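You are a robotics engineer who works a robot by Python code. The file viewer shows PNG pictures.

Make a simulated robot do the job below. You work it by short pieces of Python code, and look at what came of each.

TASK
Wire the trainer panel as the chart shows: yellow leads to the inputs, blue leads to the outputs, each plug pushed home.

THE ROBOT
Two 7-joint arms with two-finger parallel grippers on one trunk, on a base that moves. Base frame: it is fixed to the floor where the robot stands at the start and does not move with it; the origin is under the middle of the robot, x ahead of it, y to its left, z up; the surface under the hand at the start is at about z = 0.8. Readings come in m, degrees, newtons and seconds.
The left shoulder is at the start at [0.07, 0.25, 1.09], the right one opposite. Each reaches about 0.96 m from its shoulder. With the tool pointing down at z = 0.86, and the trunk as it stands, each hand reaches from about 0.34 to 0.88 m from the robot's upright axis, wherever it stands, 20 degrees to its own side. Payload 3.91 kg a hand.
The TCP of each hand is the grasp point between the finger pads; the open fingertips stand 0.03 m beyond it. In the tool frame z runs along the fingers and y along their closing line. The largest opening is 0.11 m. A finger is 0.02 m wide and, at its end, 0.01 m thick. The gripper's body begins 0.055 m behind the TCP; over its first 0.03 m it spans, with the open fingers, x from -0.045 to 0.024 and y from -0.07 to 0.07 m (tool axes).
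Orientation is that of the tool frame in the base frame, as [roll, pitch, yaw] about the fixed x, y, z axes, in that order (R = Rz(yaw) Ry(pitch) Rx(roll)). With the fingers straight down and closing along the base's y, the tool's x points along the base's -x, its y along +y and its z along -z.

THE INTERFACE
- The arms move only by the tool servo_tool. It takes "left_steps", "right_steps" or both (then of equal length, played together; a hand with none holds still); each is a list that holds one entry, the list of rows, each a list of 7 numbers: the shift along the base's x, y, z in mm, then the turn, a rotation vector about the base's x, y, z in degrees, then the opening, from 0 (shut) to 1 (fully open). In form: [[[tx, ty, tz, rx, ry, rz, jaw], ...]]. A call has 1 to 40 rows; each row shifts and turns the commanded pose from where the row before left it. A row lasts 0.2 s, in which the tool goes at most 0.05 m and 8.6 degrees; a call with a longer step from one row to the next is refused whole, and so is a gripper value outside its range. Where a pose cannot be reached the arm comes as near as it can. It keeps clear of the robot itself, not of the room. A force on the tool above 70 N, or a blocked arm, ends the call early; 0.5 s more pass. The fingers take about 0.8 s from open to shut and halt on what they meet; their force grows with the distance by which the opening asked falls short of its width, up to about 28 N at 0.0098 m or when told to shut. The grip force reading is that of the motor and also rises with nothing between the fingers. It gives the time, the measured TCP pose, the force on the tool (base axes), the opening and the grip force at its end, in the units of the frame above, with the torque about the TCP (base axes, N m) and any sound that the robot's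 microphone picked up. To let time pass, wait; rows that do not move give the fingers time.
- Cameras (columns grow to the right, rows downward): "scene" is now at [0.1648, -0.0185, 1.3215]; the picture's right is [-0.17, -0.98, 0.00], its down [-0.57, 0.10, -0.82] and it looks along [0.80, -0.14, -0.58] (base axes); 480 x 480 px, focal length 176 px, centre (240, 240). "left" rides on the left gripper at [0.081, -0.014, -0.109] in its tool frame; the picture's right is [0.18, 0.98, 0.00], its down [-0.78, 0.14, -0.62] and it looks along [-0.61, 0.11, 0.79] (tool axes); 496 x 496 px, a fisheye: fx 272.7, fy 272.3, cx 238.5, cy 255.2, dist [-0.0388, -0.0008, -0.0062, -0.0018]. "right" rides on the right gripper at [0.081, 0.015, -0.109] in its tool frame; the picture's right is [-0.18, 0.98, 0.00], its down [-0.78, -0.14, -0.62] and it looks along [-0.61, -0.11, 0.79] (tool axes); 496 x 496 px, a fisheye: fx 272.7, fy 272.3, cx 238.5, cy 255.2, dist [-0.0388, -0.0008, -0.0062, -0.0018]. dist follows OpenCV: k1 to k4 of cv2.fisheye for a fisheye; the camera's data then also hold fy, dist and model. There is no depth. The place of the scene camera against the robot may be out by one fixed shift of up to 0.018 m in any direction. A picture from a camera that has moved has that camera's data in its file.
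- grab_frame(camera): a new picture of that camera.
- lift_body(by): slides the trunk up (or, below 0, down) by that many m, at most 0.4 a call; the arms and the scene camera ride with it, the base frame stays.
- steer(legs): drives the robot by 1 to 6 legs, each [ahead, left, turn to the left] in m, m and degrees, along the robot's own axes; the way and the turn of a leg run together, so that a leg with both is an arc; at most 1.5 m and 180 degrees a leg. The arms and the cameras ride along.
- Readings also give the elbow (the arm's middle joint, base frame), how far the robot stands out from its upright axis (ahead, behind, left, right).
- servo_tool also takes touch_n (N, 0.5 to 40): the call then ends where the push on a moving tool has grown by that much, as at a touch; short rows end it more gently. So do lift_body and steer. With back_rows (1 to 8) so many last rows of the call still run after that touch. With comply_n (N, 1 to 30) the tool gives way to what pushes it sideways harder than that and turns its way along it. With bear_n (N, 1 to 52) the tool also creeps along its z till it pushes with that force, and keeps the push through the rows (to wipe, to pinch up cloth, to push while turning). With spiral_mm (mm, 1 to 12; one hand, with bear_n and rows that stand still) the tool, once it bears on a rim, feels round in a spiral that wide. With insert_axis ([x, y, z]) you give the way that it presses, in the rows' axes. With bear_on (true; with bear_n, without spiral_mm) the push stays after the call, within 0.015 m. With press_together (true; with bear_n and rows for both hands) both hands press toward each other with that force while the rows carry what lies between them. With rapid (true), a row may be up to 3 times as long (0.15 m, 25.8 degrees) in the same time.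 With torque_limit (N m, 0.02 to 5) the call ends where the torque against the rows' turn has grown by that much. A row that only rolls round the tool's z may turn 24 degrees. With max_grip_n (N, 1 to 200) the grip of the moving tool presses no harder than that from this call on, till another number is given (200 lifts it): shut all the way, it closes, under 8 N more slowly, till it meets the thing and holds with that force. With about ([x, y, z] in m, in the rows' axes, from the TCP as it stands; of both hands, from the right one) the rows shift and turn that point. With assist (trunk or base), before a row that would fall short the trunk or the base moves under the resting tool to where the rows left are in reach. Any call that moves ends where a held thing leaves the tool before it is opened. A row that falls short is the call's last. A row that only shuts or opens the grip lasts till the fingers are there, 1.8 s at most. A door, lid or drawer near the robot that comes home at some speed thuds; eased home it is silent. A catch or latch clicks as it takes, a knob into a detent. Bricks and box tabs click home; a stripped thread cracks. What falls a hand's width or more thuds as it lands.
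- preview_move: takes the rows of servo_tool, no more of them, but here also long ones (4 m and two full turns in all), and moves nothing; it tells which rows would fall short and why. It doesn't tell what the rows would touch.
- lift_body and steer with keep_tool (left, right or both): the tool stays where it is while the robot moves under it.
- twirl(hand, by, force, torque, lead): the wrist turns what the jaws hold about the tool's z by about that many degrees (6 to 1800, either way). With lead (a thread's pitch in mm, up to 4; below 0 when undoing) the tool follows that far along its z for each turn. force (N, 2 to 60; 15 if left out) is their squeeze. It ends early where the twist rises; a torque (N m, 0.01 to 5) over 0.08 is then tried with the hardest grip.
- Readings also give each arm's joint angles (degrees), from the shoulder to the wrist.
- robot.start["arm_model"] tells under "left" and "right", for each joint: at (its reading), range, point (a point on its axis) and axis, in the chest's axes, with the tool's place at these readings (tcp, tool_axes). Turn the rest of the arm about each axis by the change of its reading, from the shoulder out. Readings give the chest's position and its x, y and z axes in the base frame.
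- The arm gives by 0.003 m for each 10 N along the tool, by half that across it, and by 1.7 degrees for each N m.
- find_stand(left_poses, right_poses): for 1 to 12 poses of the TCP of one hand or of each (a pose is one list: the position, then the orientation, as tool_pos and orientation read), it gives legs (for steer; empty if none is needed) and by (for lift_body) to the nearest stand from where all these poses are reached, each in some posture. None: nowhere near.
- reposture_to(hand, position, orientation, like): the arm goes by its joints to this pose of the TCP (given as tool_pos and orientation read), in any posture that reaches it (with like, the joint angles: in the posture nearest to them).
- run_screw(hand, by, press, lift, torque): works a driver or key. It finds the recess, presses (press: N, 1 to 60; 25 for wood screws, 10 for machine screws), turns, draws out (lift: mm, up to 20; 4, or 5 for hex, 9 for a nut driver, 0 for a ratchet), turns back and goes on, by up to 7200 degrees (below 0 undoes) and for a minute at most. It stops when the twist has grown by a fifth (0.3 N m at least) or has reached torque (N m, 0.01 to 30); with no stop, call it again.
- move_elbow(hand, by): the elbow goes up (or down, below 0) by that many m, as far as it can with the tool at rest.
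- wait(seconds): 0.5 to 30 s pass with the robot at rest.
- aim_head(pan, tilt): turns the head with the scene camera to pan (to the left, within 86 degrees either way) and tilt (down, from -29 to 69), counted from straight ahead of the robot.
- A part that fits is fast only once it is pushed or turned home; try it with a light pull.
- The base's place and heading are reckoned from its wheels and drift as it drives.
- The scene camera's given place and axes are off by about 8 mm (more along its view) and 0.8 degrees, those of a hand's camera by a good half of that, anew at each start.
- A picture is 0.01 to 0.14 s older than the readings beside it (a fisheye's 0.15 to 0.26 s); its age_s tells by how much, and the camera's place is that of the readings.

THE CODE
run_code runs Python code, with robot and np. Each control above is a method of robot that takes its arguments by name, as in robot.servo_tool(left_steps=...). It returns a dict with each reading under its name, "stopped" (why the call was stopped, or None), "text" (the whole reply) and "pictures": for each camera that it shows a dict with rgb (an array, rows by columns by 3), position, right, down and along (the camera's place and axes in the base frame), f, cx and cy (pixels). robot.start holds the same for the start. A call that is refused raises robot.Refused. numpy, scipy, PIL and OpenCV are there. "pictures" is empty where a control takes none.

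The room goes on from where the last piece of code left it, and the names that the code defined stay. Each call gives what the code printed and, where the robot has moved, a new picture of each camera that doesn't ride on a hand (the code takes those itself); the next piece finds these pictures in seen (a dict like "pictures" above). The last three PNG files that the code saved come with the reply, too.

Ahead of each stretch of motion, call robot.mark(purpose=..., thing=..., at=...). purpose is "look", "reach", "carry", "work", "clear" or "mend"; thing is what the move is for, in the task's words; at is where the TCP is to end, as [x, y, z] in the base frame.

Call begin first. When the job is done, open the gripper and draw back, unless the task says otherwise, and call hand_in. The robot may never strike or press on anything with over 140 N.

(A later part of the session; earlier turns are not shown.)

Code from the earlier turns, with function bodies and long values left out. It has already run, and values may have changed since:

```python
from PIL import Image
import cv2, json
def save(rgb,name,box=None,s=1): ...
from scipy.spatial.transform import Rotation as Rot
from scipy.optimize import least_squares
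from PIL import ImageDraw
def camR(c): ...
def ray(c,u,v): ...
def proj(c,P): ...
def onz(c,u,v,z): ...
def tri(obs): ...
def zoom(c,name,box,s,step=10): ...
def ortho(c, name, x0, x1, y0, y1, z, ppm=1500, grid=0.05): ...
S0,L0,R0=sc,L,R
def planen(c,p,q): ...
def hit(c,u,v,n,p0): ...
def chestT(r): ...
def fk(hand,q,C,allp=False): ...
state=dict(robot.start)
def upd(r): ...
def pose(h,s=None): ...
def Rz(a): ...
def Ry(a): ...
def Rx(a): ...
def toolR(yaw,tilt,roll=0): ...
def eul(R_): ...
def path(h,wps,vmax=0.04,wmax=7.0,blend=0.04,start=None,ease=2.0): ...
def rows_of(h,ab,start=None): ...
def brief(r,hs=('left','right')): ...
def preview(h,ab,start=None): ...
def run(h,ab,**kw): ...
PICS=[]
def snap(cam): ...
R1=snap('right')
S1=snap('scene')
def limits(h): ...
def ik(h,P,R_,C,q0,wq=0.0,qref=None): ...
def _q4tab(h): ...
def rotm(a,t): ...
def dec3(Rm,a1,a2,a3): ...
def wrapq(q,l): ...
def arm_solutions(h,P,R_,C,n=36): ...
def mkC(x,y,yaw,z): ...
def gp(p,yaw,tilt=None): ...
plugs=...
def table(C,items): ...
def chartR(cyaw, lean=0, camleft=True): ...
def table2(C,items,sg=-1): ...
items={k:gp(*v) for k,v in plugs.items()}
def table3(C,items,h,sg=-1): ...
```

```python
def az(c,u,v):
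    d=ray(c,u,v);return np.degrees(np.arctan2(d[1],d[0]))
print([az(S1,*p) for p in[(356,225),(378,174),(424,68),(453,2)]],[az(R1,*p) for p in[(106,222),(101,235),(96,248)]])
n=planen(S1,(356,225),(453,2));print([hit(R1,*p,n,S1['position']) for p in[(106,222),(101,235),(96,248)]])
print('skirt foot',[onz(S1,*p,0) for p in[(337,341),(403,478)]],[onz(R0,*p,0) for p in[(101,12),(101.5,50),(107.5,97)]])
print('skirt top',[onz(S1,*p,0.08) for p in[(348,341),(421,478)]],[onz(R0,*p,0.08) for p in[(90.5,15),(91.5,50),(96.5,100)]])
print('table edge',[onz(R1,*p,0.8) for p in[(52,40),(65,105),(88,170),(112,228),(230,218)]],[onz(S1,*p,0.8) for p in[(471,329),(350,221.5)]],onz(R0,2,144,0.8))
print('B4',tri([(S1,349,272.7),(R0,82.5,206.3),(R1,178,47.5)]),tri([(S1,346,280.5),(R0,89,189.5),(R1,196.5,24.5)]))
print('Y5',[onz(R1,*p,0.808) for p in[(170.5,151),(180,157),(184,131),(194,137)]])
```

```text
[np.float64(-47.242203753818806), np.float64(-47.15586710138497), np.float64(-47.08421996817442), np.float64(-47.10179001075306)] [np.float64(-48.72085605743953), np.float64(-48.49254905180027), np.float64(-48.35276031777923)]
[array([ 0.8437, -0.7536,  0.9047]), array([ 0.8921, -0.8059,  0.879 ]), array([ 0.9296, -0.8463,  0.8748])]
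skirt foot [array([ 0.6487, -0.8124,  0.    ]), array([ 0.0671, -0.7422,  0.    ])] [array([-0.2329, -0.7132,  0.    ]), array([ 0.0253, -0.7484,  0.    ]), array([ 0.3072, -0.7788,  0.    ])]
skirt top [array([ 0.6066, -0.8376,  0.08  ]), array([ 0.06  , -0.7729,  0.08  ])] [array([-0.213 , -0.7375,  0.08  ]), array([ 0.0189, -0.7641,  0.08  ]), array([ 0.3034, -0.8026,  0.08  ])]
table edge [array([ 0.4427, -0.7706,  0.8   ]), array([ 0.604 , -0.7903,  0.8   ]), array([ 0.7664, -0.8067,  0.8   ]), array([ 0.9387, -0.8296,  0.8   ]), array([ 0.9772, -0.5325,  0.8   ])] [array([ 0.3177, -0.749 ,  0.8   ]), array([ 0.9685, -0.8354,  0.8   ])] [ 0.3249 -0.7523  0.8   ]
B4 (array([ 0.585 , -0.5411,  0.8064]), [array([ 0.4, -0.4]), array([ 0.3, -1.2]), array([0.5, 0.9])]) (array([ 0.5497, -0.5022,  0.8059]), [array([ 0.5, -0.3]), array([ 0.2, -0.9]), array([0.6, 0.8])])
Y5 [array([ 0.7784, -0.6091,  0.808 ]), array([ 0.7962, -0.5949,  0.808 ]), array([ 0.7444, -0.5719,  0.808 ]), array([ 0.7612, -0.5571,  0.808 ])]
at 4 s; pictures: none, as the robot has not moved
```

```python
robot.mark(purpose='reach',thing='chart, to move it out of the way of the outputs',at=[0.715,-0.28,1.05])
r=upd(robot.lift_body(by=0.16));brief(r);print(r['chest position'],r['chest axes'])
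def sols(h,P,R_,sg=-1,C=None):
    C=chestT(state) if C is None else C
    t=[x for x in arm_solutions(h,np.array(P),R_,C) if x[1][2]<20 and x[1][0]>0 and x[1][5]*sg>0]
    return sorted(t,key=lambda x:-x[0])
Rch=chartR(-11,10)
Pch=np.array([0.715,-0.28,1.064])-Rch[:,2]*0.13-np.array([0.19,0,0])
print(Pch,eul(Rch))
for x in sols('right',Pch,Rch): print(round(x[0]),x[1].round(0),x[2].round(2))
Pl=np.array([0.53,0.17,1.08]);Rl=toolR(-70,40)
for x in sols('left',Pl,Rl): print(round(x[0]),x[1].round(0),x[2].round(2))
def jsim(h,q1,n=8):
    q0=np.array(state[h+'_joint angles'])
    for f in np.linspace(0,1,n+1):
        P,R_,ps=fk(h,q0+(q1-q0)*f,chestT(state),True);print('  tip',(P+R_[:,2]*.03).round(2),'wrist',ps[5].round(2),'el',ps[3].round(2))
jsim('right',sols('right',Pch,Rch)[0][1]);print();jsim('left',sols('left',Pl,Rl)[0][1])
```

```text
t 6.0 stopped: None
left [0.5967, 0.3597, 1.4401] [-180.0, -0.1, 180.0] F [1.4, 0.4, -0.3] M [-0.02, -0.02, 0.0] w 0.1099 0.0 q [135.3, 42.1, -106.1, 69.7, -63.5, 115.3, -151.2] el [0.2927, 0.5045, 1.4686]
right [0.6806, -0.4704, 1.3502] [-179.9, 9.8, 179.8] F [0.4, -1.0, 0.1] M [-0.01, 0.0, 0.01] w 0.11 0.1 q [124.4, 48.3, -103.9, 62.4, -77.9, 101.4, -166.4] el [0.3031, -0.5382, 1.4026]
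[0.0048, -0.0008, 1.2469] [[1.0, 0.0, -0.0043], [0.0, 1.0, 0.0003], [0.0043, -0.0003, 1.0]]
[ 0.5921 -0.2701  1.1749] [-149.618     8.6491   84.0385]
12 [ 123.   29. -133.   77.  137. -103.  130.] [ 0.38 -0.43  1.43]
7 [ 117.   33. -122.   77.  131. -108.  135.] [ 0.38 -0.45  1.39]
4 [ 127.   25. -143.   77.  144.  -99.  125.] [ 0.37 -0.41  1.46]
2 [ 111.   36. -111.   77.  124. -113.  139.] [ 0.39 -0.47  1.36]
24 [ 111.   58. -119.  120.  106.  -37.  -19.] [0.28 0.58 1.32]
24 [ 37.  39. -24. 120.  77. -90. -17.] [0.28 0.5  1.01]
24 [ 43.  46. -33. 120.  81. -81. -16.] [0.27 0.53 1.05]
24 [ 51.  53. -45. 120.  85. -72. -14.] [0.27 0.56 1.1 ]
24 [ 62.  58. -60. 120.  90. -63. -14.] [0.28 0.58 1.15]
24 [ 78.  61. -79. 120.  94. -54. -14.] [0.28 0.59 1.21]
24 [  95.   61. -100.  120.  100.  -45.  -16.] [0.28 0.59 1.26]
17 [ 34.  31. -16. 120.  72. -98. -20.] [0.28 0.45 0.97]
13 [ 123.   53. -134.  120.  116.  -28.  -25.] [0.29 0.56 1.37]
8 [  31.   23.  -10.  120.   67. -107.  -23.] [0.28 0.4  0.94]
1 [ 131.   47. -146.  120.  132.  -21.  -37.] [0.29 0.53 1.42]
0 [  30.   15.   -4.  120.   61. -115.  -27.] [0.28 0.35 0.92]
  tip [ 0.68 -0.47  1.32] wrist [ 0.64 -0.47  1.54] el [ 0.3  -0.54  1.4 ]
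  tip [ 0.74 -0.33  1.34] wrist [ 0.66 -0.44  1.52] el [ 0.32 -0.53  1.41]
  tip [ 0.78 -0.24  1.41] wrist [ 0.67 -0.41  1.5 ] el [ 0.33 -0.51  1.41]
  tip [ 0.83 -0.22  1.47] wrist [ 0.68 -0.37  1.47] el [ 0.34 -0.5   1.41]
  tip [ 0.89 -0.25  1.46] wrist [ 0.69 -0.35  1.45] el [ 0.35 -0.49  1.42]
  tip [ 0.9  -0.31  1.37] wrist [ 0.69 -0.32  1.42] el [ 0.35 -0.47  1.42]
  tip [ 0.85 -0.33  1.24] wrist [ 0.69 -0.3   1.39] el [ 0.36 -0.46  1.42]
  tip [ 0.72 -0.31  1.15] wrist [ 0.69 -0.27  1.37] el [ 0.37 -0.45  1.43]
  tip [ 0.58 -0.27  1.15] wrist [ 0.69 -0.26  1.34] el [ 0.38 -0.43  1.43]

  tip [0.59 0.36 1.41] wrist [0.59 0.36 1.63] el [0.29 0.5  1.46]
  tip [0.6  0.25 1.38] wrist [0.6  0.35 1.58] el [0.3  0.51 1.44]
  tip [0.59 0.17 1.38] wrist [0.61 0.34 1.52] el [0.3  0.52 1.43]
  tip [0.6  0.11 1.41] wrist [0.6  0.33 1.46] el [0.3  0.53 1.41]
  tip [0.63 0.1  1.42] wrist [0.59 0.32 1.41] el [0.3  0.54 1.39]
  tip [0.67 0.11 1.38] wrist [0.58 0.31 1.36] el [0.3  0.55 1.37]
  tip [0.69 0.13 1.28] wrist [0.55 0.3  1.31] el [0.3  0.56 1.35]
  tip [0.65 0.15 1.16] wrist [0.52 0.29 1.26] el [0.29 0.57 1.33]
  tip [0.54 0.15 1.06] wrist [0.49 0.28 1.23] el [0.28 0.58 1.32]
at 6 s; pictures: scene
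```

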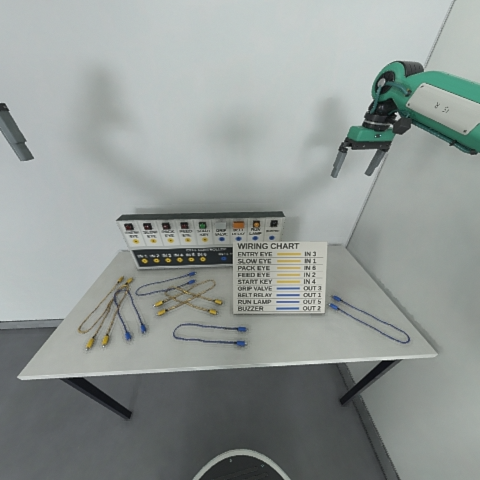

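```python
S2=snap('scene');L2=snap('left');R2=snap('right')
def repost(h,P,R_,like):
    r=upd(robot.reposture_to(hand=h,position=[float(x) for x in P],orientation=[float(x) for x in eul(R_)],like=[float(x) for x in like]));brief(r,(h,));return r
r=repost('right',Pch,Rch,sols('right',Pch,Rch)[0][1])
R3=snap('right')
save(R3['rgb'],'r.png',None,2);save(L2['rgb'],'l.png',None,2)
```

```text
t 12.9 stopped: None
right [0.5918, -0.2687, 1.1746] [-149.4, 8.5, 84.0] F [-0.6, 0.1, 0.4] M [-0.02, -0.02, -0.02] w 0.11 0.1 q [120.9, 31.4, -129.0, 78.5, 134.3, -104.5, 132.7] el [0.3761, -0.4481, 1.4185]
at 13 s; pictures: scene, r.png, l.png
```

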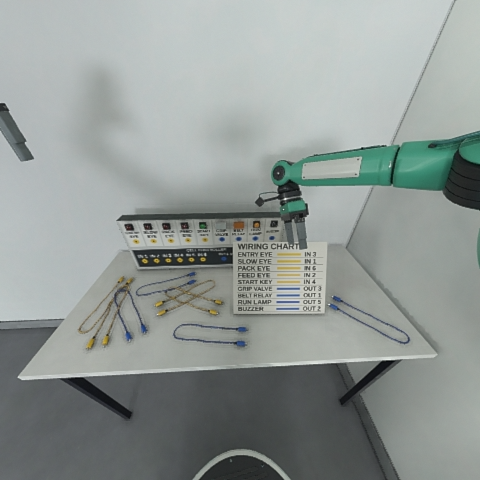

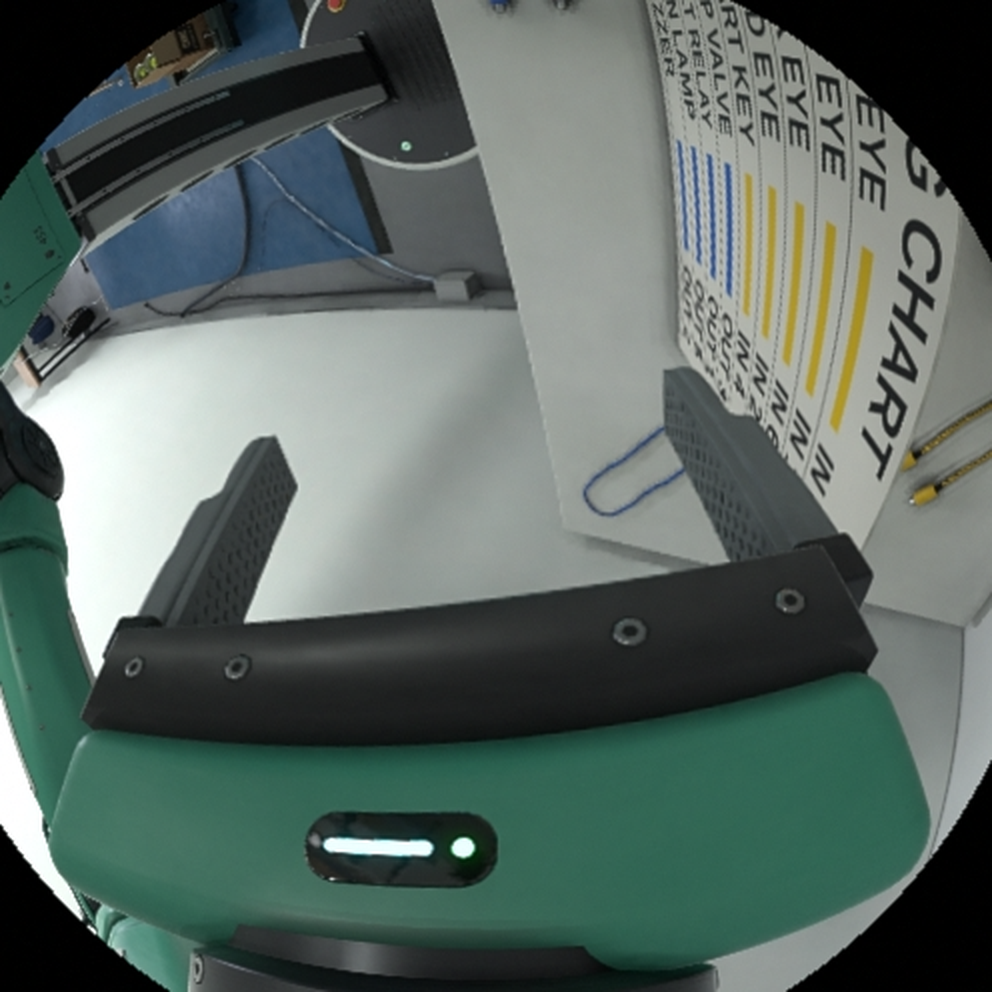

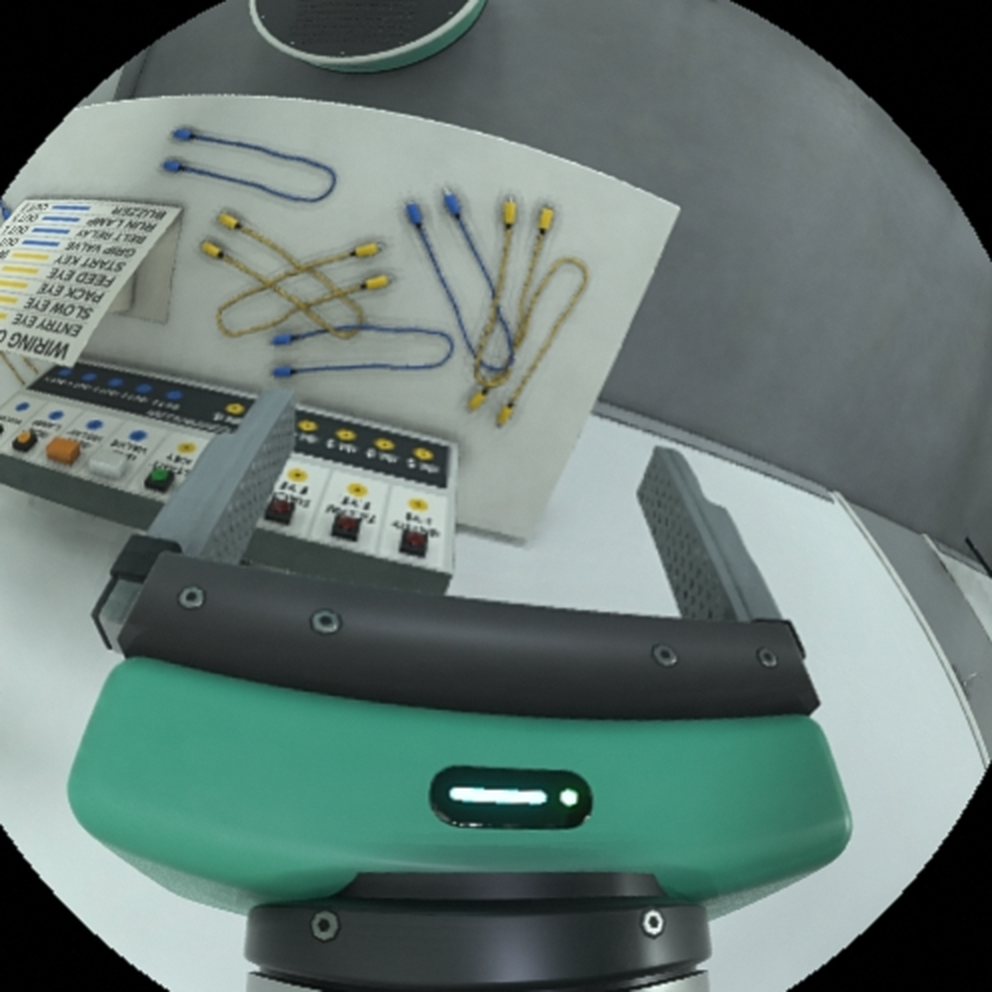

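```python
robot.mark(purpose='reach',thing='blue lead in front of the inputs',at=[0.72,0.17,1.08])
r=repost('left',Pl,Rl,[78,61,-79,120,94,-54,-14])
L3=snap('left');S3=snap('scene')
robot.mark(purpose='reach',thing='chart, to move it out of the way of the outputs',at=[0.715,-0.28,1.05])
r=upd(robot.steer(legs=[[0.19,0,0]]));brief(r);print(r['robot x, y, heading'],r['chest position'])
R4=snap('right');L4=snap('left');S4=snap('scene')
save(R4['rgb'],'r.png',None,2);save(L4['rgb'],'l.png',None,2);save(L3['rgb'],'a.png',None,2)
```

```text
t 18.1 stopped: None
left [0.5295, 0.1707, 1.0801] [-179.7, 40.0, 110.1] F [-0.5, 0.0, 0.5] M [-0.02, -0.02, -0.02] w 0.1099 0.0 q [76.1, 61.0, -76.6, 120.8, 93.5, -55.2, -13.7] el [0.2756, 0.5918, 1.2023]
t 20.5 stopped: None
left [0.7205, 0.1723, 1.0802] [-179.7, 40.0, 110.1] F [-0.1, -0.2, 0.7] M [-0.03, 0.01, 0.0] w 0.1099 0.0 q [76.1, 61.0, -76.6, 120.9, 93.5, -55.2, -13.6] el [0.4664, 0.5905, 1.2008]
right [0.7837, -0.269, 1.1751] [-149.5, 8.6, 84.2] F [-0.2, -0.6, 0.4] M [0.02, -0.01, -0.01] w 0.11 0.1 q [121.0, 31.4, -129.0, 78.4, 134.3, -104.7, 132.6] el [0.5712, -0.4418, 1.4186]
[0.1929, -0.0037, 0.2] [0.196, 0.0013, 1.2479]
at 20 s; pictures: scene, r.png, l.png, a.png
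```

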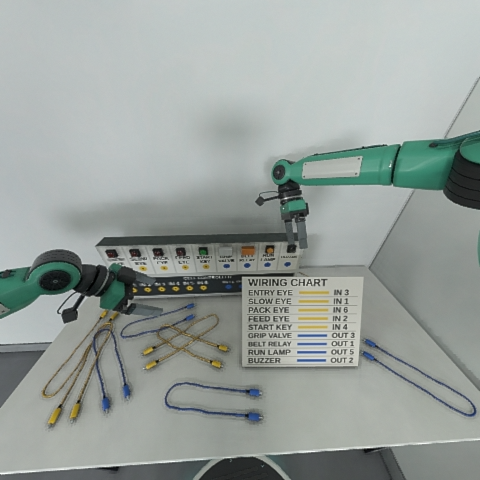

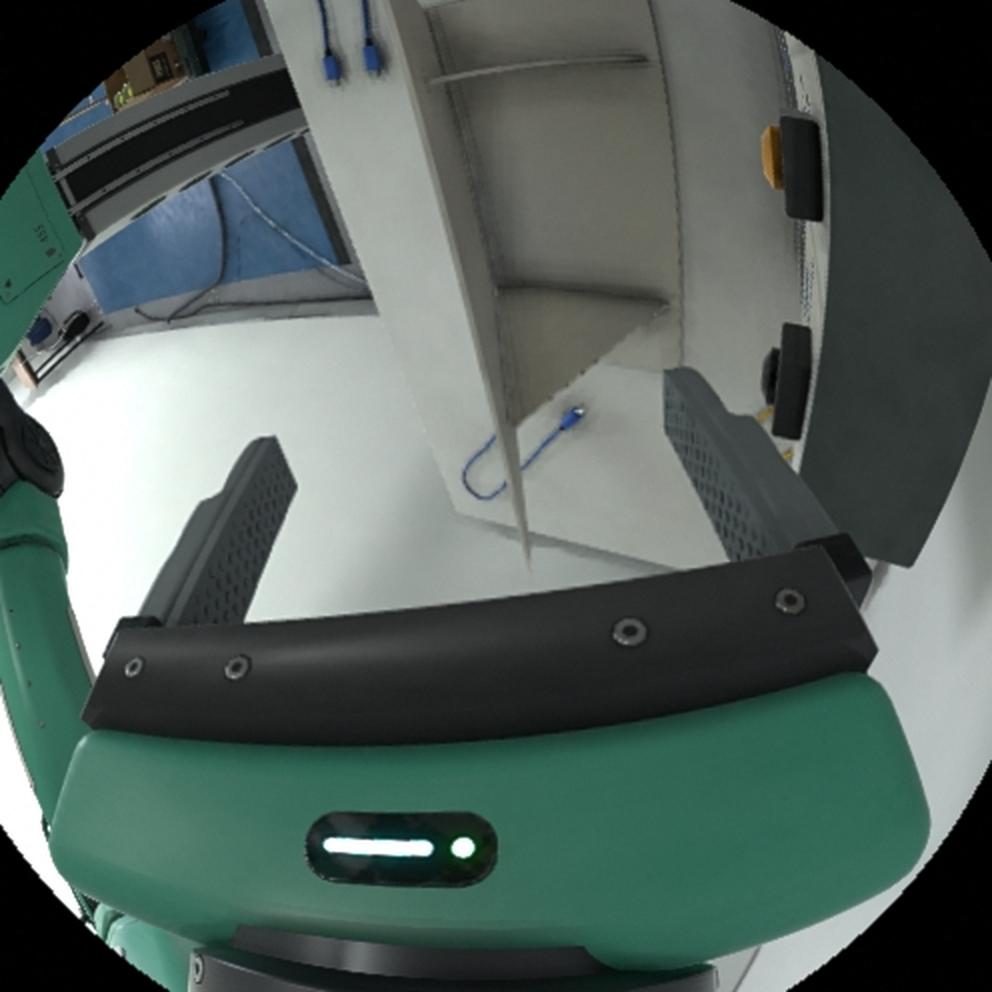

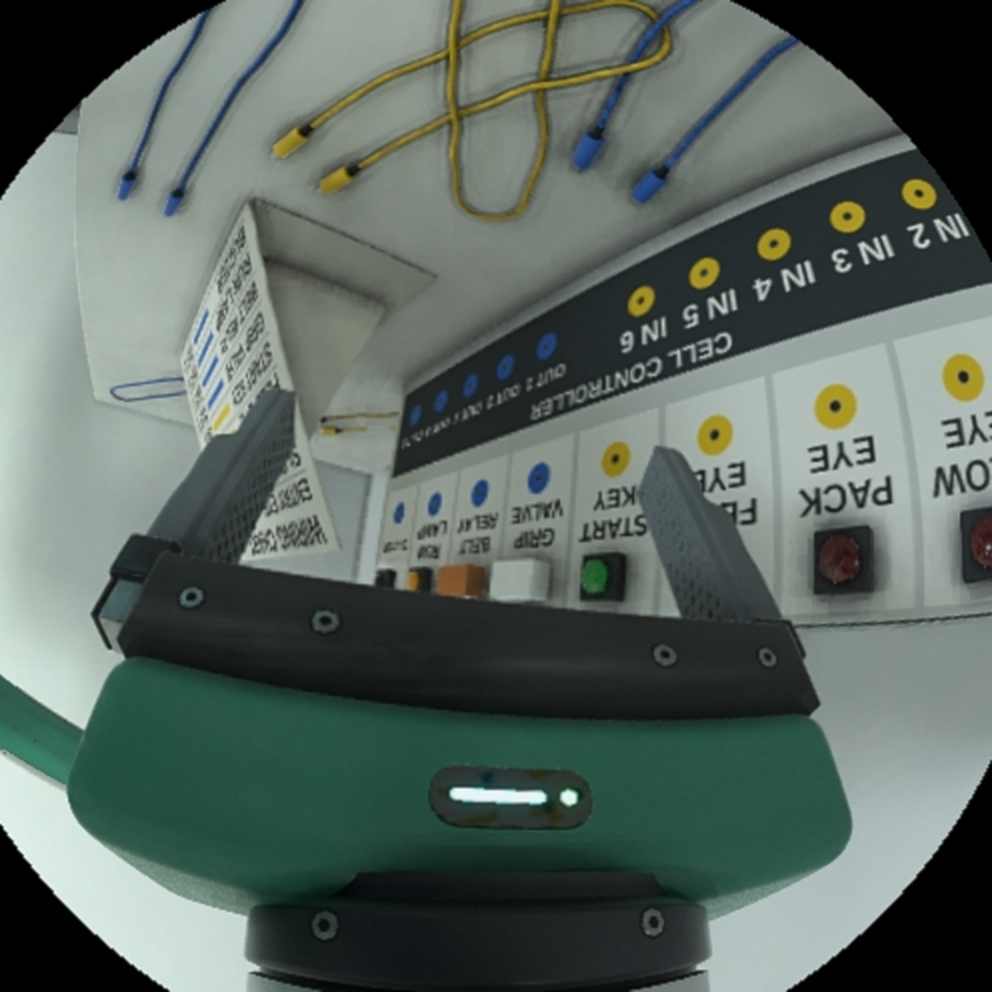

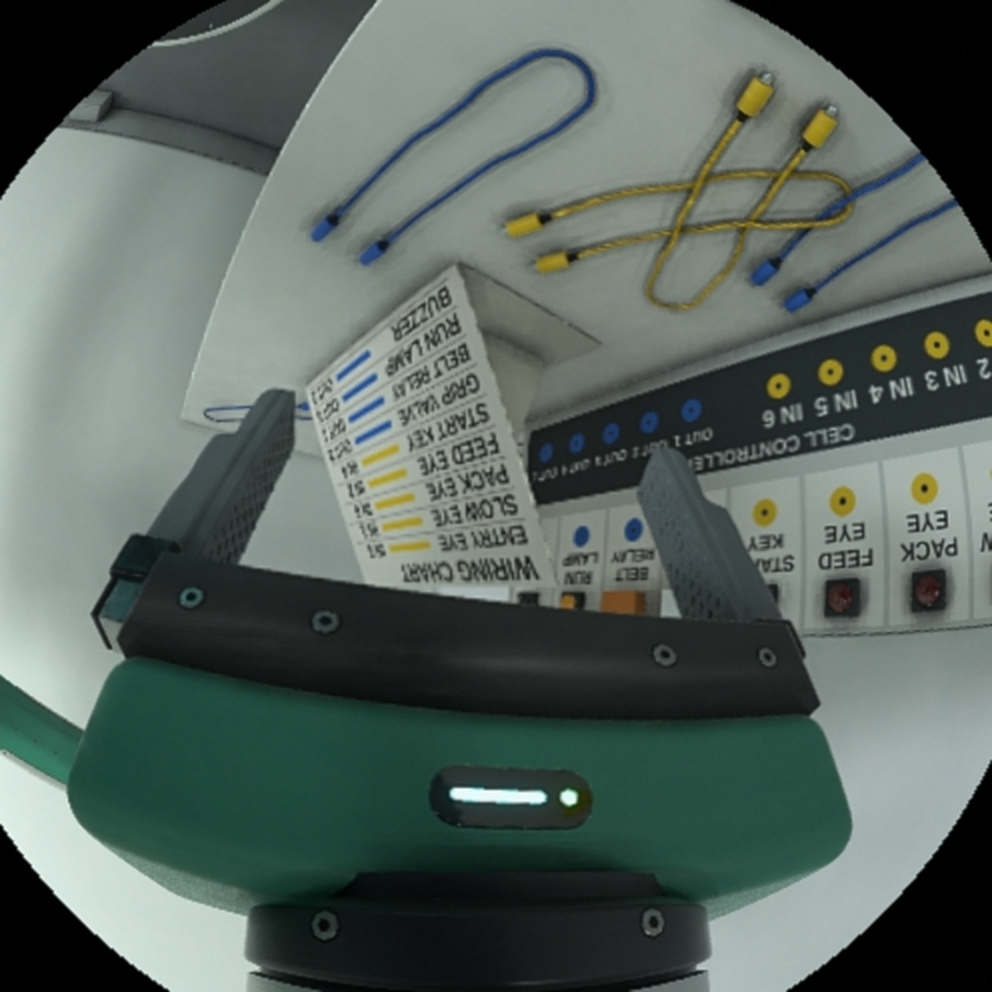

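```python
from scipy import ndimage as ndi
UP=['ENTRY','SLOW','PACK','FEED','START','GRIP','BELT','RUN','BUZZ'];LO=['IN%d'%i for i in range(1,7)]+['OUT%d'%i for i in range(1,6)]
YEL=set(UP[:5]+LO[:6])
# panel params: x,y of START socket, yaw, z_up, z_lo, pitch_up, pitch_lo, s(IN1), s(OUT1)
PP=np.array([0.899,0.029,-6.5,0.989,0.862,0.082,0.059,0.32,-0.088])
def sock(name,pp=None):
    pp=PP if pp is None else pp
    if name in UP: s=(4-UP.index(name))*pp[5];z=pp[3]
    elif name[:2]=='IN': s=pp[7]-(int(name[2])-1)*pp[6];z=pp[4]
    else: s=pp[8]-(int(name[3])-1)*pp[6];z=pp[4]
    a=np.radians(pp[2]);return np.array([pp[0]-np.sin(a)*s,pp[1]+np.cos(a)*s,z])
CAL={k:np.zeros(6) for k in('left','right','scene')};ODO=np.zeros(3)
for c in PICS: c['early']=c['id']<R4['id']
def cal(c,CAL_=None,ODO_=None):
    k=(CAL_ or CAL)[c['cam']];o=ODO if ODO_ is None else ODO_
    Rm=camR(c).T;u,_,vt=np.linalg.svd(Rm);Rm=u@vt
    p=c['position']+Rm@k[:3];Rm=Rm@Rot.from_rotvec(k[3:]).as_matrix()
    if c.get('early'):
        Q=Rz(np.degrees(o[2]));p=Q@p+np.array([o[0],o[1],0]);Rm=Q@Rm
    d=dict(c);d['position']=p;d['right'],d['down'],d['along']=Rm.T;return d
def rect(c,P0,e1,e2,h1,h2,ppm):
    a=np.arange(-h1,h1+1e-9,1/ppm);b=np.arange(-h2,h2+1e-9,1/ppm)
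    P=P0+a[None,:,None]*e1+b[:,None,None]*e2;uv=proj(c,P).astype(np.float32)
    return cv2.remap(np.asarray(c['rgb']).astype(np.uint8),uv[...,0],uv[...,1],cv2.INTER_CUBIC),P,uv
def colmask(o,yellow):
    f=o.astype(float)+4;r,g,b=f[...,0],f[...,1],f[...,2]
    return ((r+g)/2-b)/(r+g+b)*3 if yellow else (b-r)/(r+g+b)*3
def colscore(o,yellow):
    f=o.astype(float);r,g,b=f[...,0],f[...,1],f[...,2]
    return (r+g)/2-b if yellow else b-(r+g)/2
def find_sock(c,name,h=0.028,ret=False):
    cc=cal(c);P0=sock(name);a=np.radians(PP[2]);e1=np.array([np.sin(a),-np.cos(a),0]);e2=np.array([0,0,-1.])
    v=P0-cc['position'];
    if v@cc['along']/np.linalg.norm(v)<0.45: return None
    o,P,uv=rect(cc,P0,e1,e2,h,h,2000)
    s=ndi.gaussian_filter(colscore(o,name in YEL),1)
    if s.max()<22: return None
    bg=np.percentile(s,30);m=ndi.binary_fill_holes(s>(np.percentile(s,96)+bg)/2);lab,n=ndi.label(m)
    best=None
    for i in range(1,n+1):
        mm=lab==i;ar=mm.sum()/4
        if ar<250 or mm[0].any() or mm[-1].any() or mm[:,0].any() or mm[:,-1].any(): continue
        yy,xx=np.nonzero(mm);ev=np.linalg.eigvalsh(np.cov(xx,yy));Pc=P[mm].mean(0)
        best=(proj(cc,Pc),2*np.sqrt(ar/np.pi),np.sqrt(ev[0]/ev[1]),Pc-P0)
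    return best
OBS=[]
def gather(c,verbose=True,tol=0.88):
    out=[]
    for nm in UP+LO:
        b=find_sock(c,nm)
        if b and b[2]>tol and 22<b[1]<32: out.append((c['id'],nm,b[0],b[1]))
    if verbose: print(c['id'],c['cam'],[(o[1],round(o[3])) for o in out])
    return out
for c in PICS: OBS+=gather(c)
```

```text
0 scene [('ENTRY', 27), ('SLOW', 27), ('PACK', 26), ('FEED', 26), ('START', 26), ('GRIP', 26), ('IN2', 29), ('IN3', 29), ('IN4', 29), ('IN5', 28), ('IN6', 28), ('OUT1', 29)]
1 left [('PACK', 26), ('START', 26), ('GRIP', 26), ('BELT', 27), ('IN1', 26), ('IN2', 27), ('IN3', 27), ('OUT1', 27), ('OUT2', 28)]
2 right [('ENTRY', 27)]
3 right [('GRIP', 28)]
4 scene [('ENTRY', 27), ('SLOW', 27), ('PACK', 26), ('FEED', 26), ('START', 25), ('GRIP', 26), ('IN1', 29), ('IN2', 28), ('IN3', 29), ('IN4', 29), ('IN5', 28), ('IN6', 28), ('OUT1', 30)]
5 scene [('ENTRY', 27), ('PACK', 27), ('FEED', 27), ('START', 28), ('GRIP', 27), ('BELT', 27), ('RUN', 28), ('BUZZ', 27), ('IN2', 29), ('IN5', 29), ('OUT1', 30)]
6 left [('START', 26), ('GRIP', 26), ('BELT', 27)]
7 right []
8 right []
9 left [('PACK', 26), ('FEED', 26), ('START', 26), ('BELT', 26), ('RUN', 27), ('IN3', 26), ('IN4', 26), ('IN5', 26), ('IN6', 26), ('OUT1', 27), ('OUT2', 27), ('OUT3', 27)]
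10 scene [('ENTRY', 27), ('SLOW', 27), ('PACK', 28), ('FEED', 27), ('START', 27), ('GRIP', 27), ('BELT', 28), ('RUN', 27), ('BUZZ', 27), ('IN2', 29), ('IN4', 29), ('IN5', 29), ('OUT1', 30)]
11 right []
12 left [('SLOW', 25), ('PACK', 26), ('FEED', 25), ('START', 26), ('GRIP', 26), ('BELT', 27), ('IN2', 26), ('IN3', 26), ('IN4', 26), ('IN5', 26), ('IN6', 26), ('OUT1', 27), ('OUT2', 28)]
13 scene [('SLOW', 27), ('PACK', 27), ('FEED', 26), ('START', 26), ('GRIP', 26), ('RUN', 26)]
at 20 s; pictures: none, as the robot has not moved
```

```python
EXTRA=[]   # extra residual functions
def bundle(verbose=True):
    global PP,ODO,CAL
    ks=['left','right','scene']
    def unpack(x): return x[:9],{k:x[9+6*i:15+6*i] for i,k in enumerate(ks)},x[27:30]
    def f(x):
        pp,C_,o=unpack(x);res=[];cache={}
        for i,nm,uv,_ in OBS:
            c=PICS[i]
            if i not in cache: cache[i]=cal(c,C_,o)
            cc=cache[i];P=sock(nm,pp);dist=np.linalg.norm(P-cc['position'])
            sg=np.hypot(0.35,0.0005*cc['f']/dist)*(1.5 if c.get('early') else 1)
            res+=list((proj(cc,P)-uv)/sg)
        for k in ks:
            res+=list(C_[k][:3]/(0.01 if k=='scene' else 0.003))+list(C_[k][3:]/np.radians(0.6 if k=='scene' else 0.35))
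        res+=list(o/np.array([0.004,0.004,0.008]))
        for e in EXTRA: res+=list(e(pp,C_,o))
        return np.array(res)
    x0=np.r_[PP,np.concatenate([CAL[k] for k in ks]),ODO]
    s=least_squares(f,x0,x_scale=np.r_[[1e-3,1e-3,.1,1e-3,1e-3,1e-4,1e-4,1e-3,1e-3],np.full(21,1e-3)],loss='soft_l1')
    PP,CAL,ODO=unpack(s.x);sd=np.sqrt(np.diag(np.linalg.inv(s.jac.T@s.jac)))
    if verbose:
        print('PP',PP,'\n sd',sd[:9]);print('ODO',ODO)
        for i,k in enumerate(ks): print(k,(CAL[k][:3]*1000).round(1),np.degrees(CAL[k][3:]).round(2),'sd',(sd[9+6*i:12+6*i]*1000).round(1))
        for i in sorted(set(o[0] for o in OBS))[-14:]:
            cc=cal(PICS[i]);e=np.array([proj(cc,sock(o[1]))-o[2] for o in OBS if o[0]==i]);print('  ',i,PICS[i]['cam'],len(e),'mean',e.mean(0).round(2),'sd',e.std(0).round(2))
bundle(False)
OBS=[]
for c in PICS: OBS+=gather(c,False)
bundle()
for nm in UP+LO: print(nm,sock(nm))
```

```text
PP [ 0.899   0.0194 -7.5626  0.9843  0.8594  0.0819  0.06    0.3246 -0.0848] 
 sd [0.0014 0.0019 0.2136 0.0032 0.0032 0.0002 0.0002 0.001  0.0007]
ODO [0.     0.0005 0.0007]
left [ 0.5 -2.8 -2.4] [ 0.23 -0.11  0.52] sd [1.9 3.  1.6]
right [0.7 2.6 4.9] [ 0.01 -0.5   0.22] sd [2.7 3.2 3.7]
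scene [ 4.7 -5.  16.4] [-0.11  0.25  0.15] sd [3.6 4.2 2.8]
   0 scene 12 mean [-0.06 -0.01] sd [0.04 0.06]
   1 left 10 mean [-0.58  0.35] sd [0.14 0.13]
   2 right 1 mean [-0.13 -0.19] sd [0. 0.]
   3 right 5 mean [0.03 0.34] sd [0.26 0.25]
   4 scene 13 mean [-0.07  0.01] sd [0.05 0.05]
   5 scene 10 mean [0.04 0.07] sd [0.03 0.03]
   6 left 10 mean [ 0.75 -0.21] sd [0.2  0.08]
   7 right 2 mean [-0.11 -0.85] sd [0.21 0.03]
   9 left 14 mean [-0.09  0.23] sd [0.06 0.1 ]
   10 scene 13 mean [0.03 0.04] sd [0.04 0.05]
   12 left 14 mean [-0.01 -0.15] sd [0.16 0.15]
   13 scene 8 mean [ 0.05 -0.07] sd [0.08 0.1 ]
ENTRY [0.9421 0.344  0.9843]
SLOW [0.9313 0.2629 0.9843]
PACK [0.9205 0.1817 0.9843]
FEED [0.9097 0.1006 0.9843]
START [0.899  0.0194 0.9843]
GRIP [ 0.8882 -0.0617  0.9843]
BELT [ 0.8774 -0.1429  0.9843]
RUN [ 0.8666 -0.224   0.9843]
BUZZ [ 0.8559 -0.3052  0.9843]
IN1 [0.9417 0.3412 0.8594]
IN2 [0.9338 0.2818 0.8594]
IN3 [0.9259 0.2223 0.8594]
IN4 [0.918  0.1629 0.8594]
IN5 [0.9101 0.1035 0.8594]
IN6 [0.9022 0.044  0.8594]
OUT1 [ 0.8878 -0.0647  0.8594]
OUT2 [ 0.8799 -0.1241  0.8594]
OUT3 [ 0.872  -0.1835  0.8594]
OUT4 [ 0.8641 -0.243   0.8594]
OUT5 [ 0.8562 -0.3024  0.8594]
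at 20 s; pictures: none, as the robot has not moved
```

```python
def multi(items,name,s=6,hw=22):
    ims=[]
    for c,u,v in items:
        u=int(round(u));v=int(round(v));zoom(c,'t.png',(u-hw,v-hw,u+hw,v+hw),s,10);im=Image.open('t.png').copy()
        ImageDraw.Draw(im).text((im.width-50,im.height-12),'%s%d'%(c['cam'][0],c['id']),fill=(255,255,0));ims.append(im)
    n=len(ims);cols=min(n,5);W=Image.new('RGB',(cols*ims[0].width,((n-1)//cols+1)*ims[0].height))
    for i,im in enumerate(ims): W.paste(im,((i%cols)*im.width,(i//cols)*im.height))
    W.save(name)
    import os;os.remove('t.png')
TLg=np.array([0.752,-0.09,1.063]);TRg=np.array([0.678,-0.471,1.064]);BLg=np.array([0.6,-0.07,0.8]);KLg=np.array([0.79,-0.10,0.8]);KRg=np.array([0.715,-0.485,0.8])
it=[(c,*proj(cal(c),P)) for P,cs in((TLg,(L2,L3,L4,S4,S2)),(TRg,(R1,R4,L4,S4,S2)),(BLg,(L3,L4,S4,L2,R0)),(KLg,(L3,L4,L2,L0)),(KRg,(R4,))) for c in cs]
multi(it,'a.png',7)
```

```text
at 20 s; pictures: a.png
```

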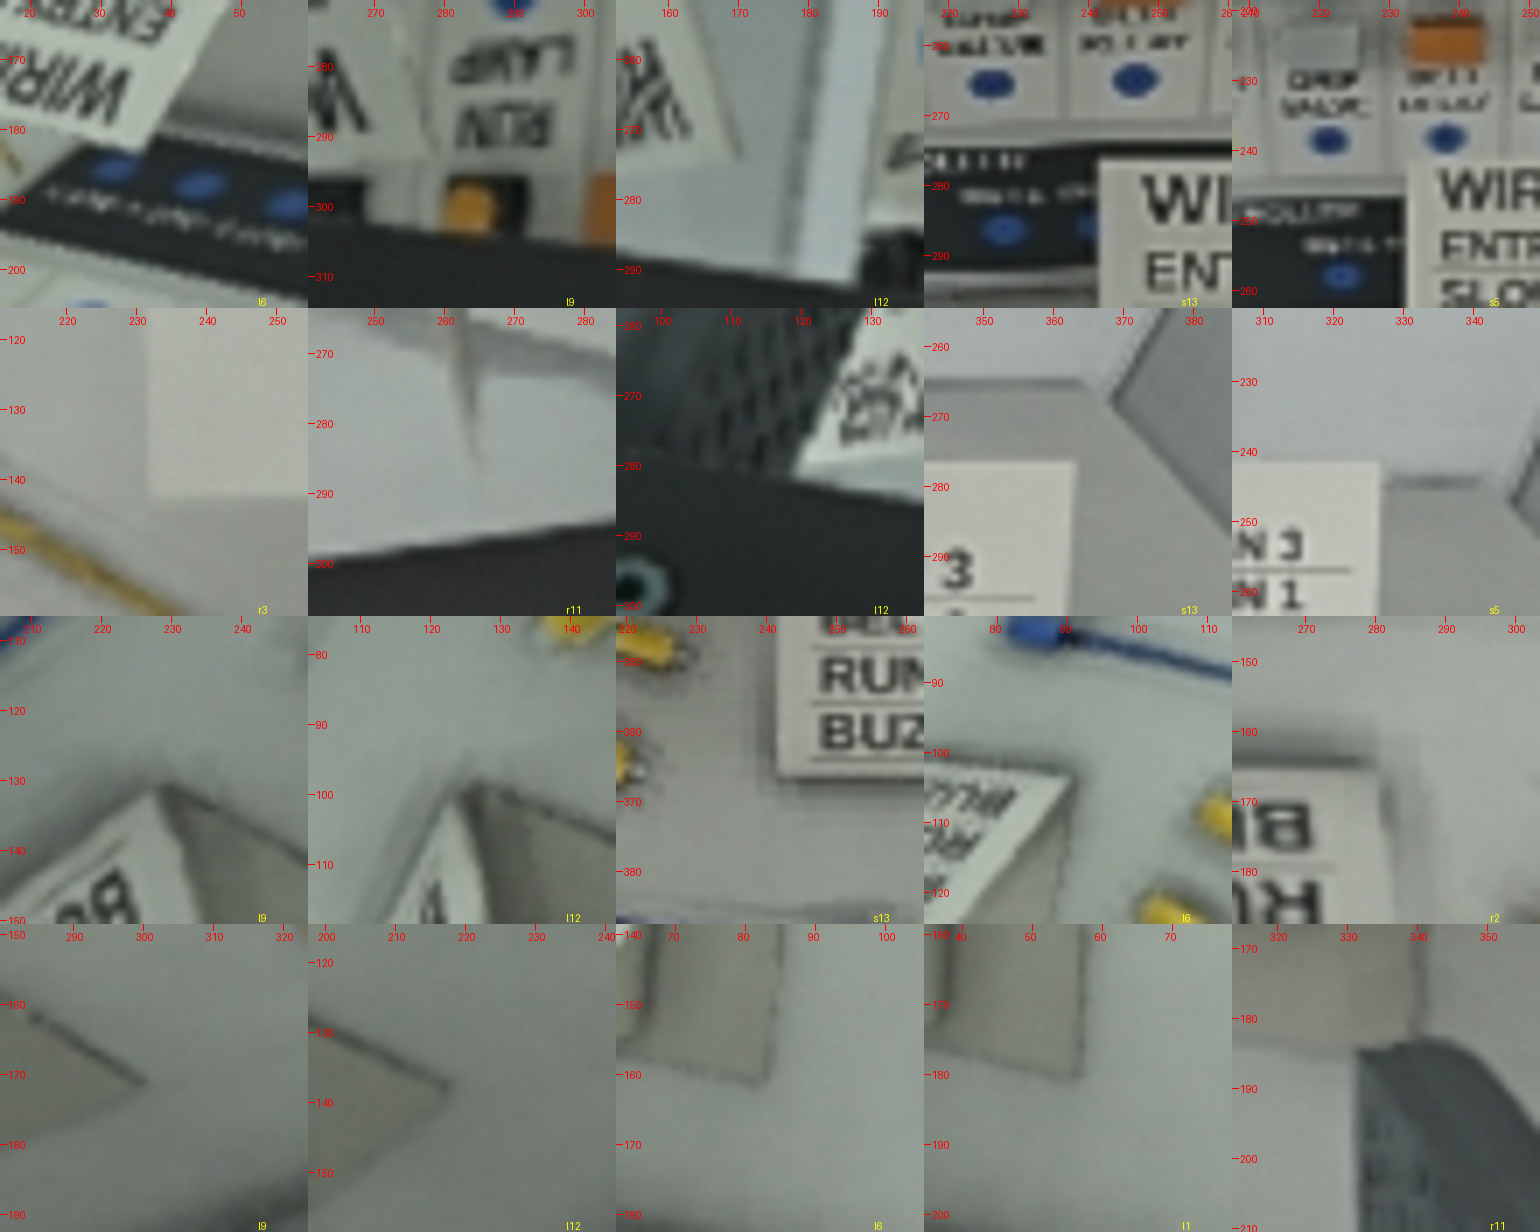

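```python
def tric(obs): return tri([(cal(c),u,v) for c,u,v in obs])
TL,e=tric([(L2,36,183),(L3,279,293.3),(L4,170,274.5),(S4,241.3,276.2),(S2,232.2,241.5)]);print('TL',TL,e)
TR,e=tric([(R1,231.7,142.5),(R4,264.5,286),(S4,363.2,276.4),(S2,326.5,241.3)]);print('TR',TR,e)
BL,e=tric([(L3,227,131.3),(L4,123,99.5),(S4,241.7,366),(L2,90,103.5),(R0,279.5,165.5)]);print('BL',BL,e)
KL,e=tric([(L3,300.3,171.2),(L4,218,137.8),(L2,83.3,161.3),(L0,57,180.5)]);print('KL',KL,e)
print('KR',onz(cal(R4),340.7,185.5,KL[2]),'BR',tric([(S1,336,287.3),(R0,104,175),(R1,229,7)]))
print('B4',tric([(S1,349,272.7),(R0,82.5,206.3),(R1,178,47.5)]),tric([(S1,346,280.5),(R0,89,189.5),(R1,196.5,24.5)]))
print('Y5',[onz(cal(R1),*p,0.804) for p in[(170.5,151),(180,157),(184,131),(194,137)]])
print('table edge',[onz(cal(R1),*p,0.797) for p in[(52,40),(65,105),(88,170),(112,228),(230,218)]])
print('corner',tric([(R4,227,256),(R3,281.5,264),(R0,2,144),(S1,471,329)]))
print('skirt foot',[onz(cal(S1),*p,0) for p in[(337,341),(403,478)]],[onz(cal(R0),*p,0) for p in[(101,12),(101.5,50),(107.5,97)]],[onz(cal(R3),*p,0) for p in[(256,154),(200,152)]])
n=planen(cal(S1),(356,225),(453,2))
zoom(R3,'r.png',(130,100,496,400),4)
zoom(S4,'a.png',(330,60,480,300),4)
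```

```text
TL [ 0.7476 -0.0964  1.0643] [array([-0.2, -0.2]), array([-0.3, -0.1]), array([ 0.6, -0.1]), array([-0. ,  0.1]), array([-0.1, -0.2])]
TR [ 0.6814 -0.4707  1.0641] [array([ 2.4, -1.1]), array([0.9, 0.6]), array([-0.3,  0.1]), array([ 0.6, -0. ])]
BL [ 0.5994 -0.0745  0.8024] [array([-0.7,  0.1]), array([0.4, 0.3]), array([ 0.7, -0.1]), array([ 0.7, -0.3]), array([0.8, 0.4])]
KL [ 0.7893 -0.1023  0.8008] [array([0.3, 0.1]), array([ 0.8, -0.2]), array([ 0.4, -0.6]), array([-0.8,  0.2])]
KR [ 0.7265 -0.4745  0.8008] BR (array([ 0.5316, -0.4461,  0.809 ]), [array([ 0.9, -0.1]), array([ 1.2, -0.1]), array([0., 0.])])
B4 (array([ 0.5881, -0.5411,  0.8092]), [array([ 0.8, -0.1]), array([ 0.9, -0.2]), array([0.3, 0.2])]) (array([ 0.5534, -0.5023,  0.809 ]), [array([0.8, 0.1]), array([0.8, 0.2]), array([0.4, 0. ])])
Y5 [array([ 0.7836, -0.6125,  0.804 ]), array([ 0.8015, -0.5984,  0.804 ]), array([ 0.7496, -0.5747,  0.804 ]), array([ 0.7667, -0.56  ,  0.804 ])]
table edge [array([ 0.4445, -0.772 ,  0.797 ]), array([ 0.6065, -0.7931,  0.797 ]), array([ 0.7696, -0.8109,  0.797 ]), array([ 0.9425, -0.8353,  0.797 ]), array([ 0.983 , -0.5369,  0.797 ])]
corner (array([ 0.326 , -0.742 ,  0.8053]), [array([0.2, 0.6]), array([-0.5,  0.4]), array([ 1.1, -0.7]), array([ 0.1, -0.1])])
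skirt foot [array([ 0.6558, -0.8177,  0.    ]), array([ 0.0772, -0.7458,  0.    ])] [array([-0.2341, -0.7139,  0.    ]), array([ 0.024 , -0.7512,  0.    ]), array([ 0.3058, -0.7837,  0.    ])] [array([-0.1773, -0.7683,  0.    ]), array([-0.5877, -0.701 ,  0.    ])]
at 20 s; pictures: r.png, a.png
```

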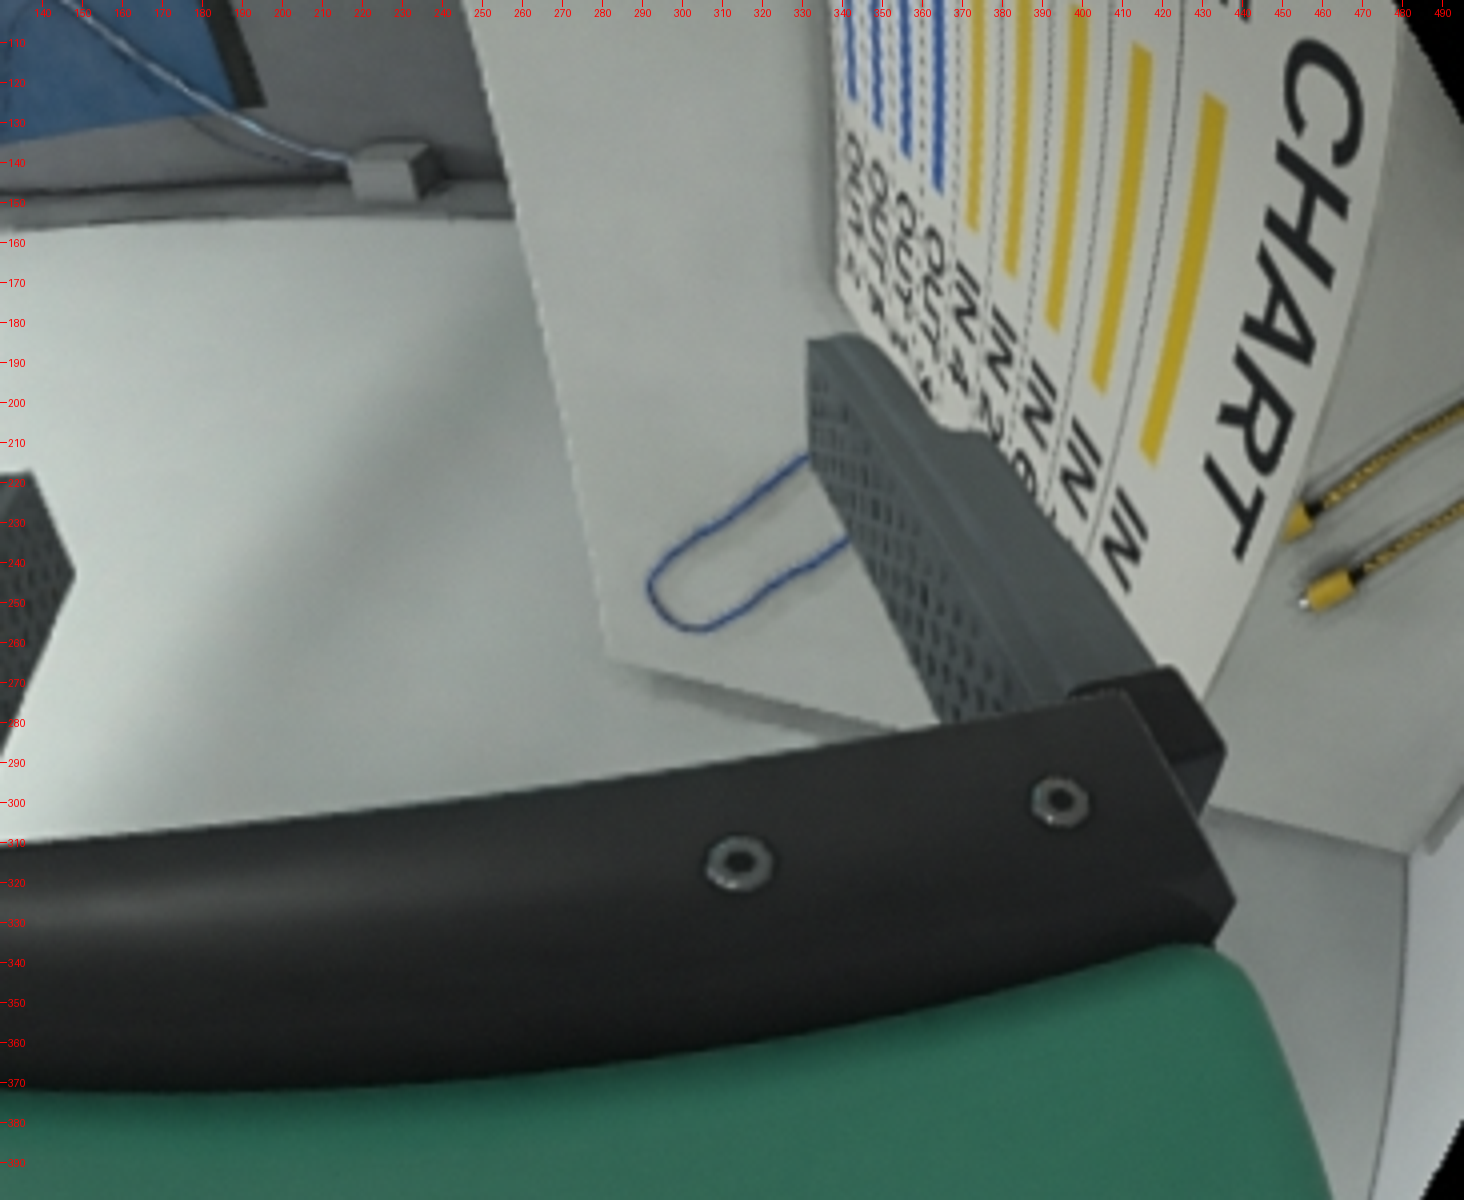

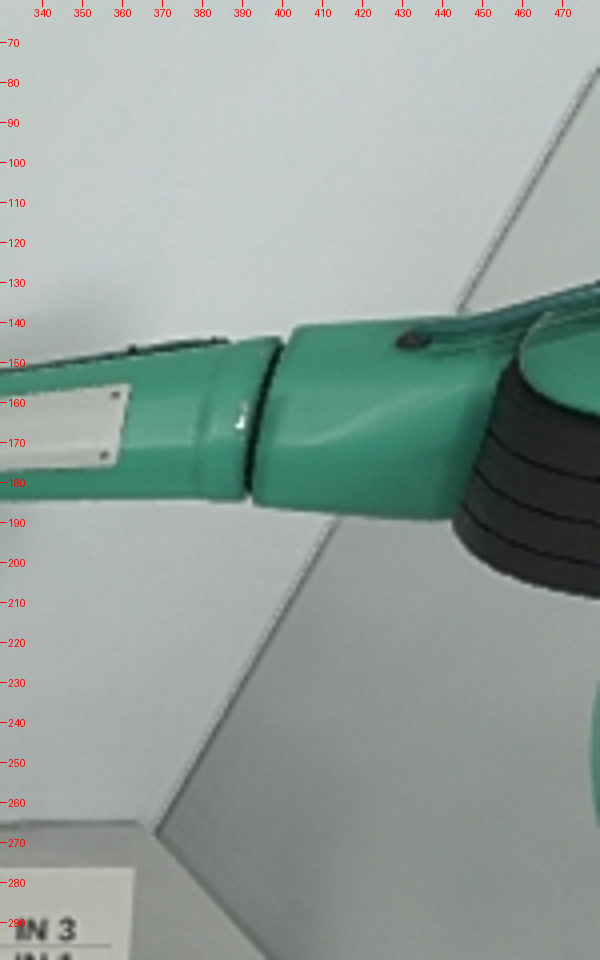

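```python
A=[];b=[]
for c,ps in((S4,[(369,266),(414,189),(445,136),(479,78)]),(S1,[(356,225),(378,174),(424,68),(453,2)]),(R3,[(481,320),(479.5,360),(473.5,398)]),(R1,[(101,235),(96,248)])):
    cc=cal(c);a=np.radians(np.mean([az(cc,*p) for p in ps]));nn=np.array([-np.sin(a),np.cos(a)]);A.append(nn);b.append(nn@cc['position'][:2])
WC=np.linalg.lstsq(np.array(A),np.array(b),rcond=None)[0];print('wall corner',WC,np.array(A)@WC-b)
wn=Rz(-7.5)[:2,1]
def dwall(p): return (np.asarray(p)[...,:2]-WC)@wn
print('table edge to wall',dwall([0.7696,-0.8109]),dwall([0.326,-0.745]),'skirt',dwall([0.6558,-0.8177]),dwall([0.3058,-0.7837]),'Y5 tip',dwall([0.782,-0.612]),'B4',dwall([0.588,-0.541]),dwall([0.53,-0.6]))
G0=(TL+TR)/2;cyaw=np.degrees(np.arctan2(-(TL-TR)[0],(TL-TR)[1]));print(G0,cyaw,np.linalg.norm(TL-TR))
for P in(BL,KL): print(Rz(-cyaw)@(P-G0))
```

```text
wall corner [ 0.9787 -0.8997] [-0.0001 -0.0032 -0.0003  0.0035]
table edge to wall 0.06076941109273643 0.06820420858845563 skirt 0.03917370536075264 0.027198663370444177 Y5 tip 0.25958631880351596 B4 0.3046568226703664 0.23859105670054867
[ 0.7145 -0.2836  1.0642] -10.041180547214852 0.3800765651117095
[-0.1498  0.1858 -0.2618]
[ 0.0421  0.1915 -0.2634]
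at 20 s; pictures: none, as the robot has not moved
```

```python
Rg=chartR(cyaw,10);dn=Rz(cyaw)@np.array([-0.5,0,-0.866]);nb=Rz(cyaw)@np.array([0.866,0,-0.5])
Pg=G0+dn*0.035+nb*0.002
G1=np.array([0.755,-0.6695,G0[2]]);rot=82.5-cyaw
def chart_pose(f,lift):
    G=G0+(G1-G0)*f;Q=Rz(rot*f);return G+Q@(Pg-G0)+[0,0,lift],Q@Rg
ab=path('right',[(Pg-dn*0.09,Rg,0.45),(Pg,Rg,0.45)],vmax=0.03)
full=ab+[(*chart_pose(f,0.035),0) for f in np.linspace(0,1,8)]+[(*chart_pose(1,0),0)]
preview('right',full)
r=run('right',ab)
R5=snap('right');save(R5['rgb'],'r.png',None,2)
print(Pg)
```

```text
every row is in reach
t 22.5 stopped: None
right [0.7001, -0.2788, 1.034] [-149.5, 8.8, 84.8] F [0.1, -0.5, -0.5] M [0.04, 0.01, -0.01] w 0.0496 0.1 q [110.5, 42.2, -126.8, 98.3, 122.1, -91.4, 142.2] el [0.555, -0.5072, 1.3431]
  >> right joints allow a turn about the tool's z of: [40.0, -320.0]
[ 0.699  -0.2808  1.0329]
at 22 s; pictures: scene, r.png
```

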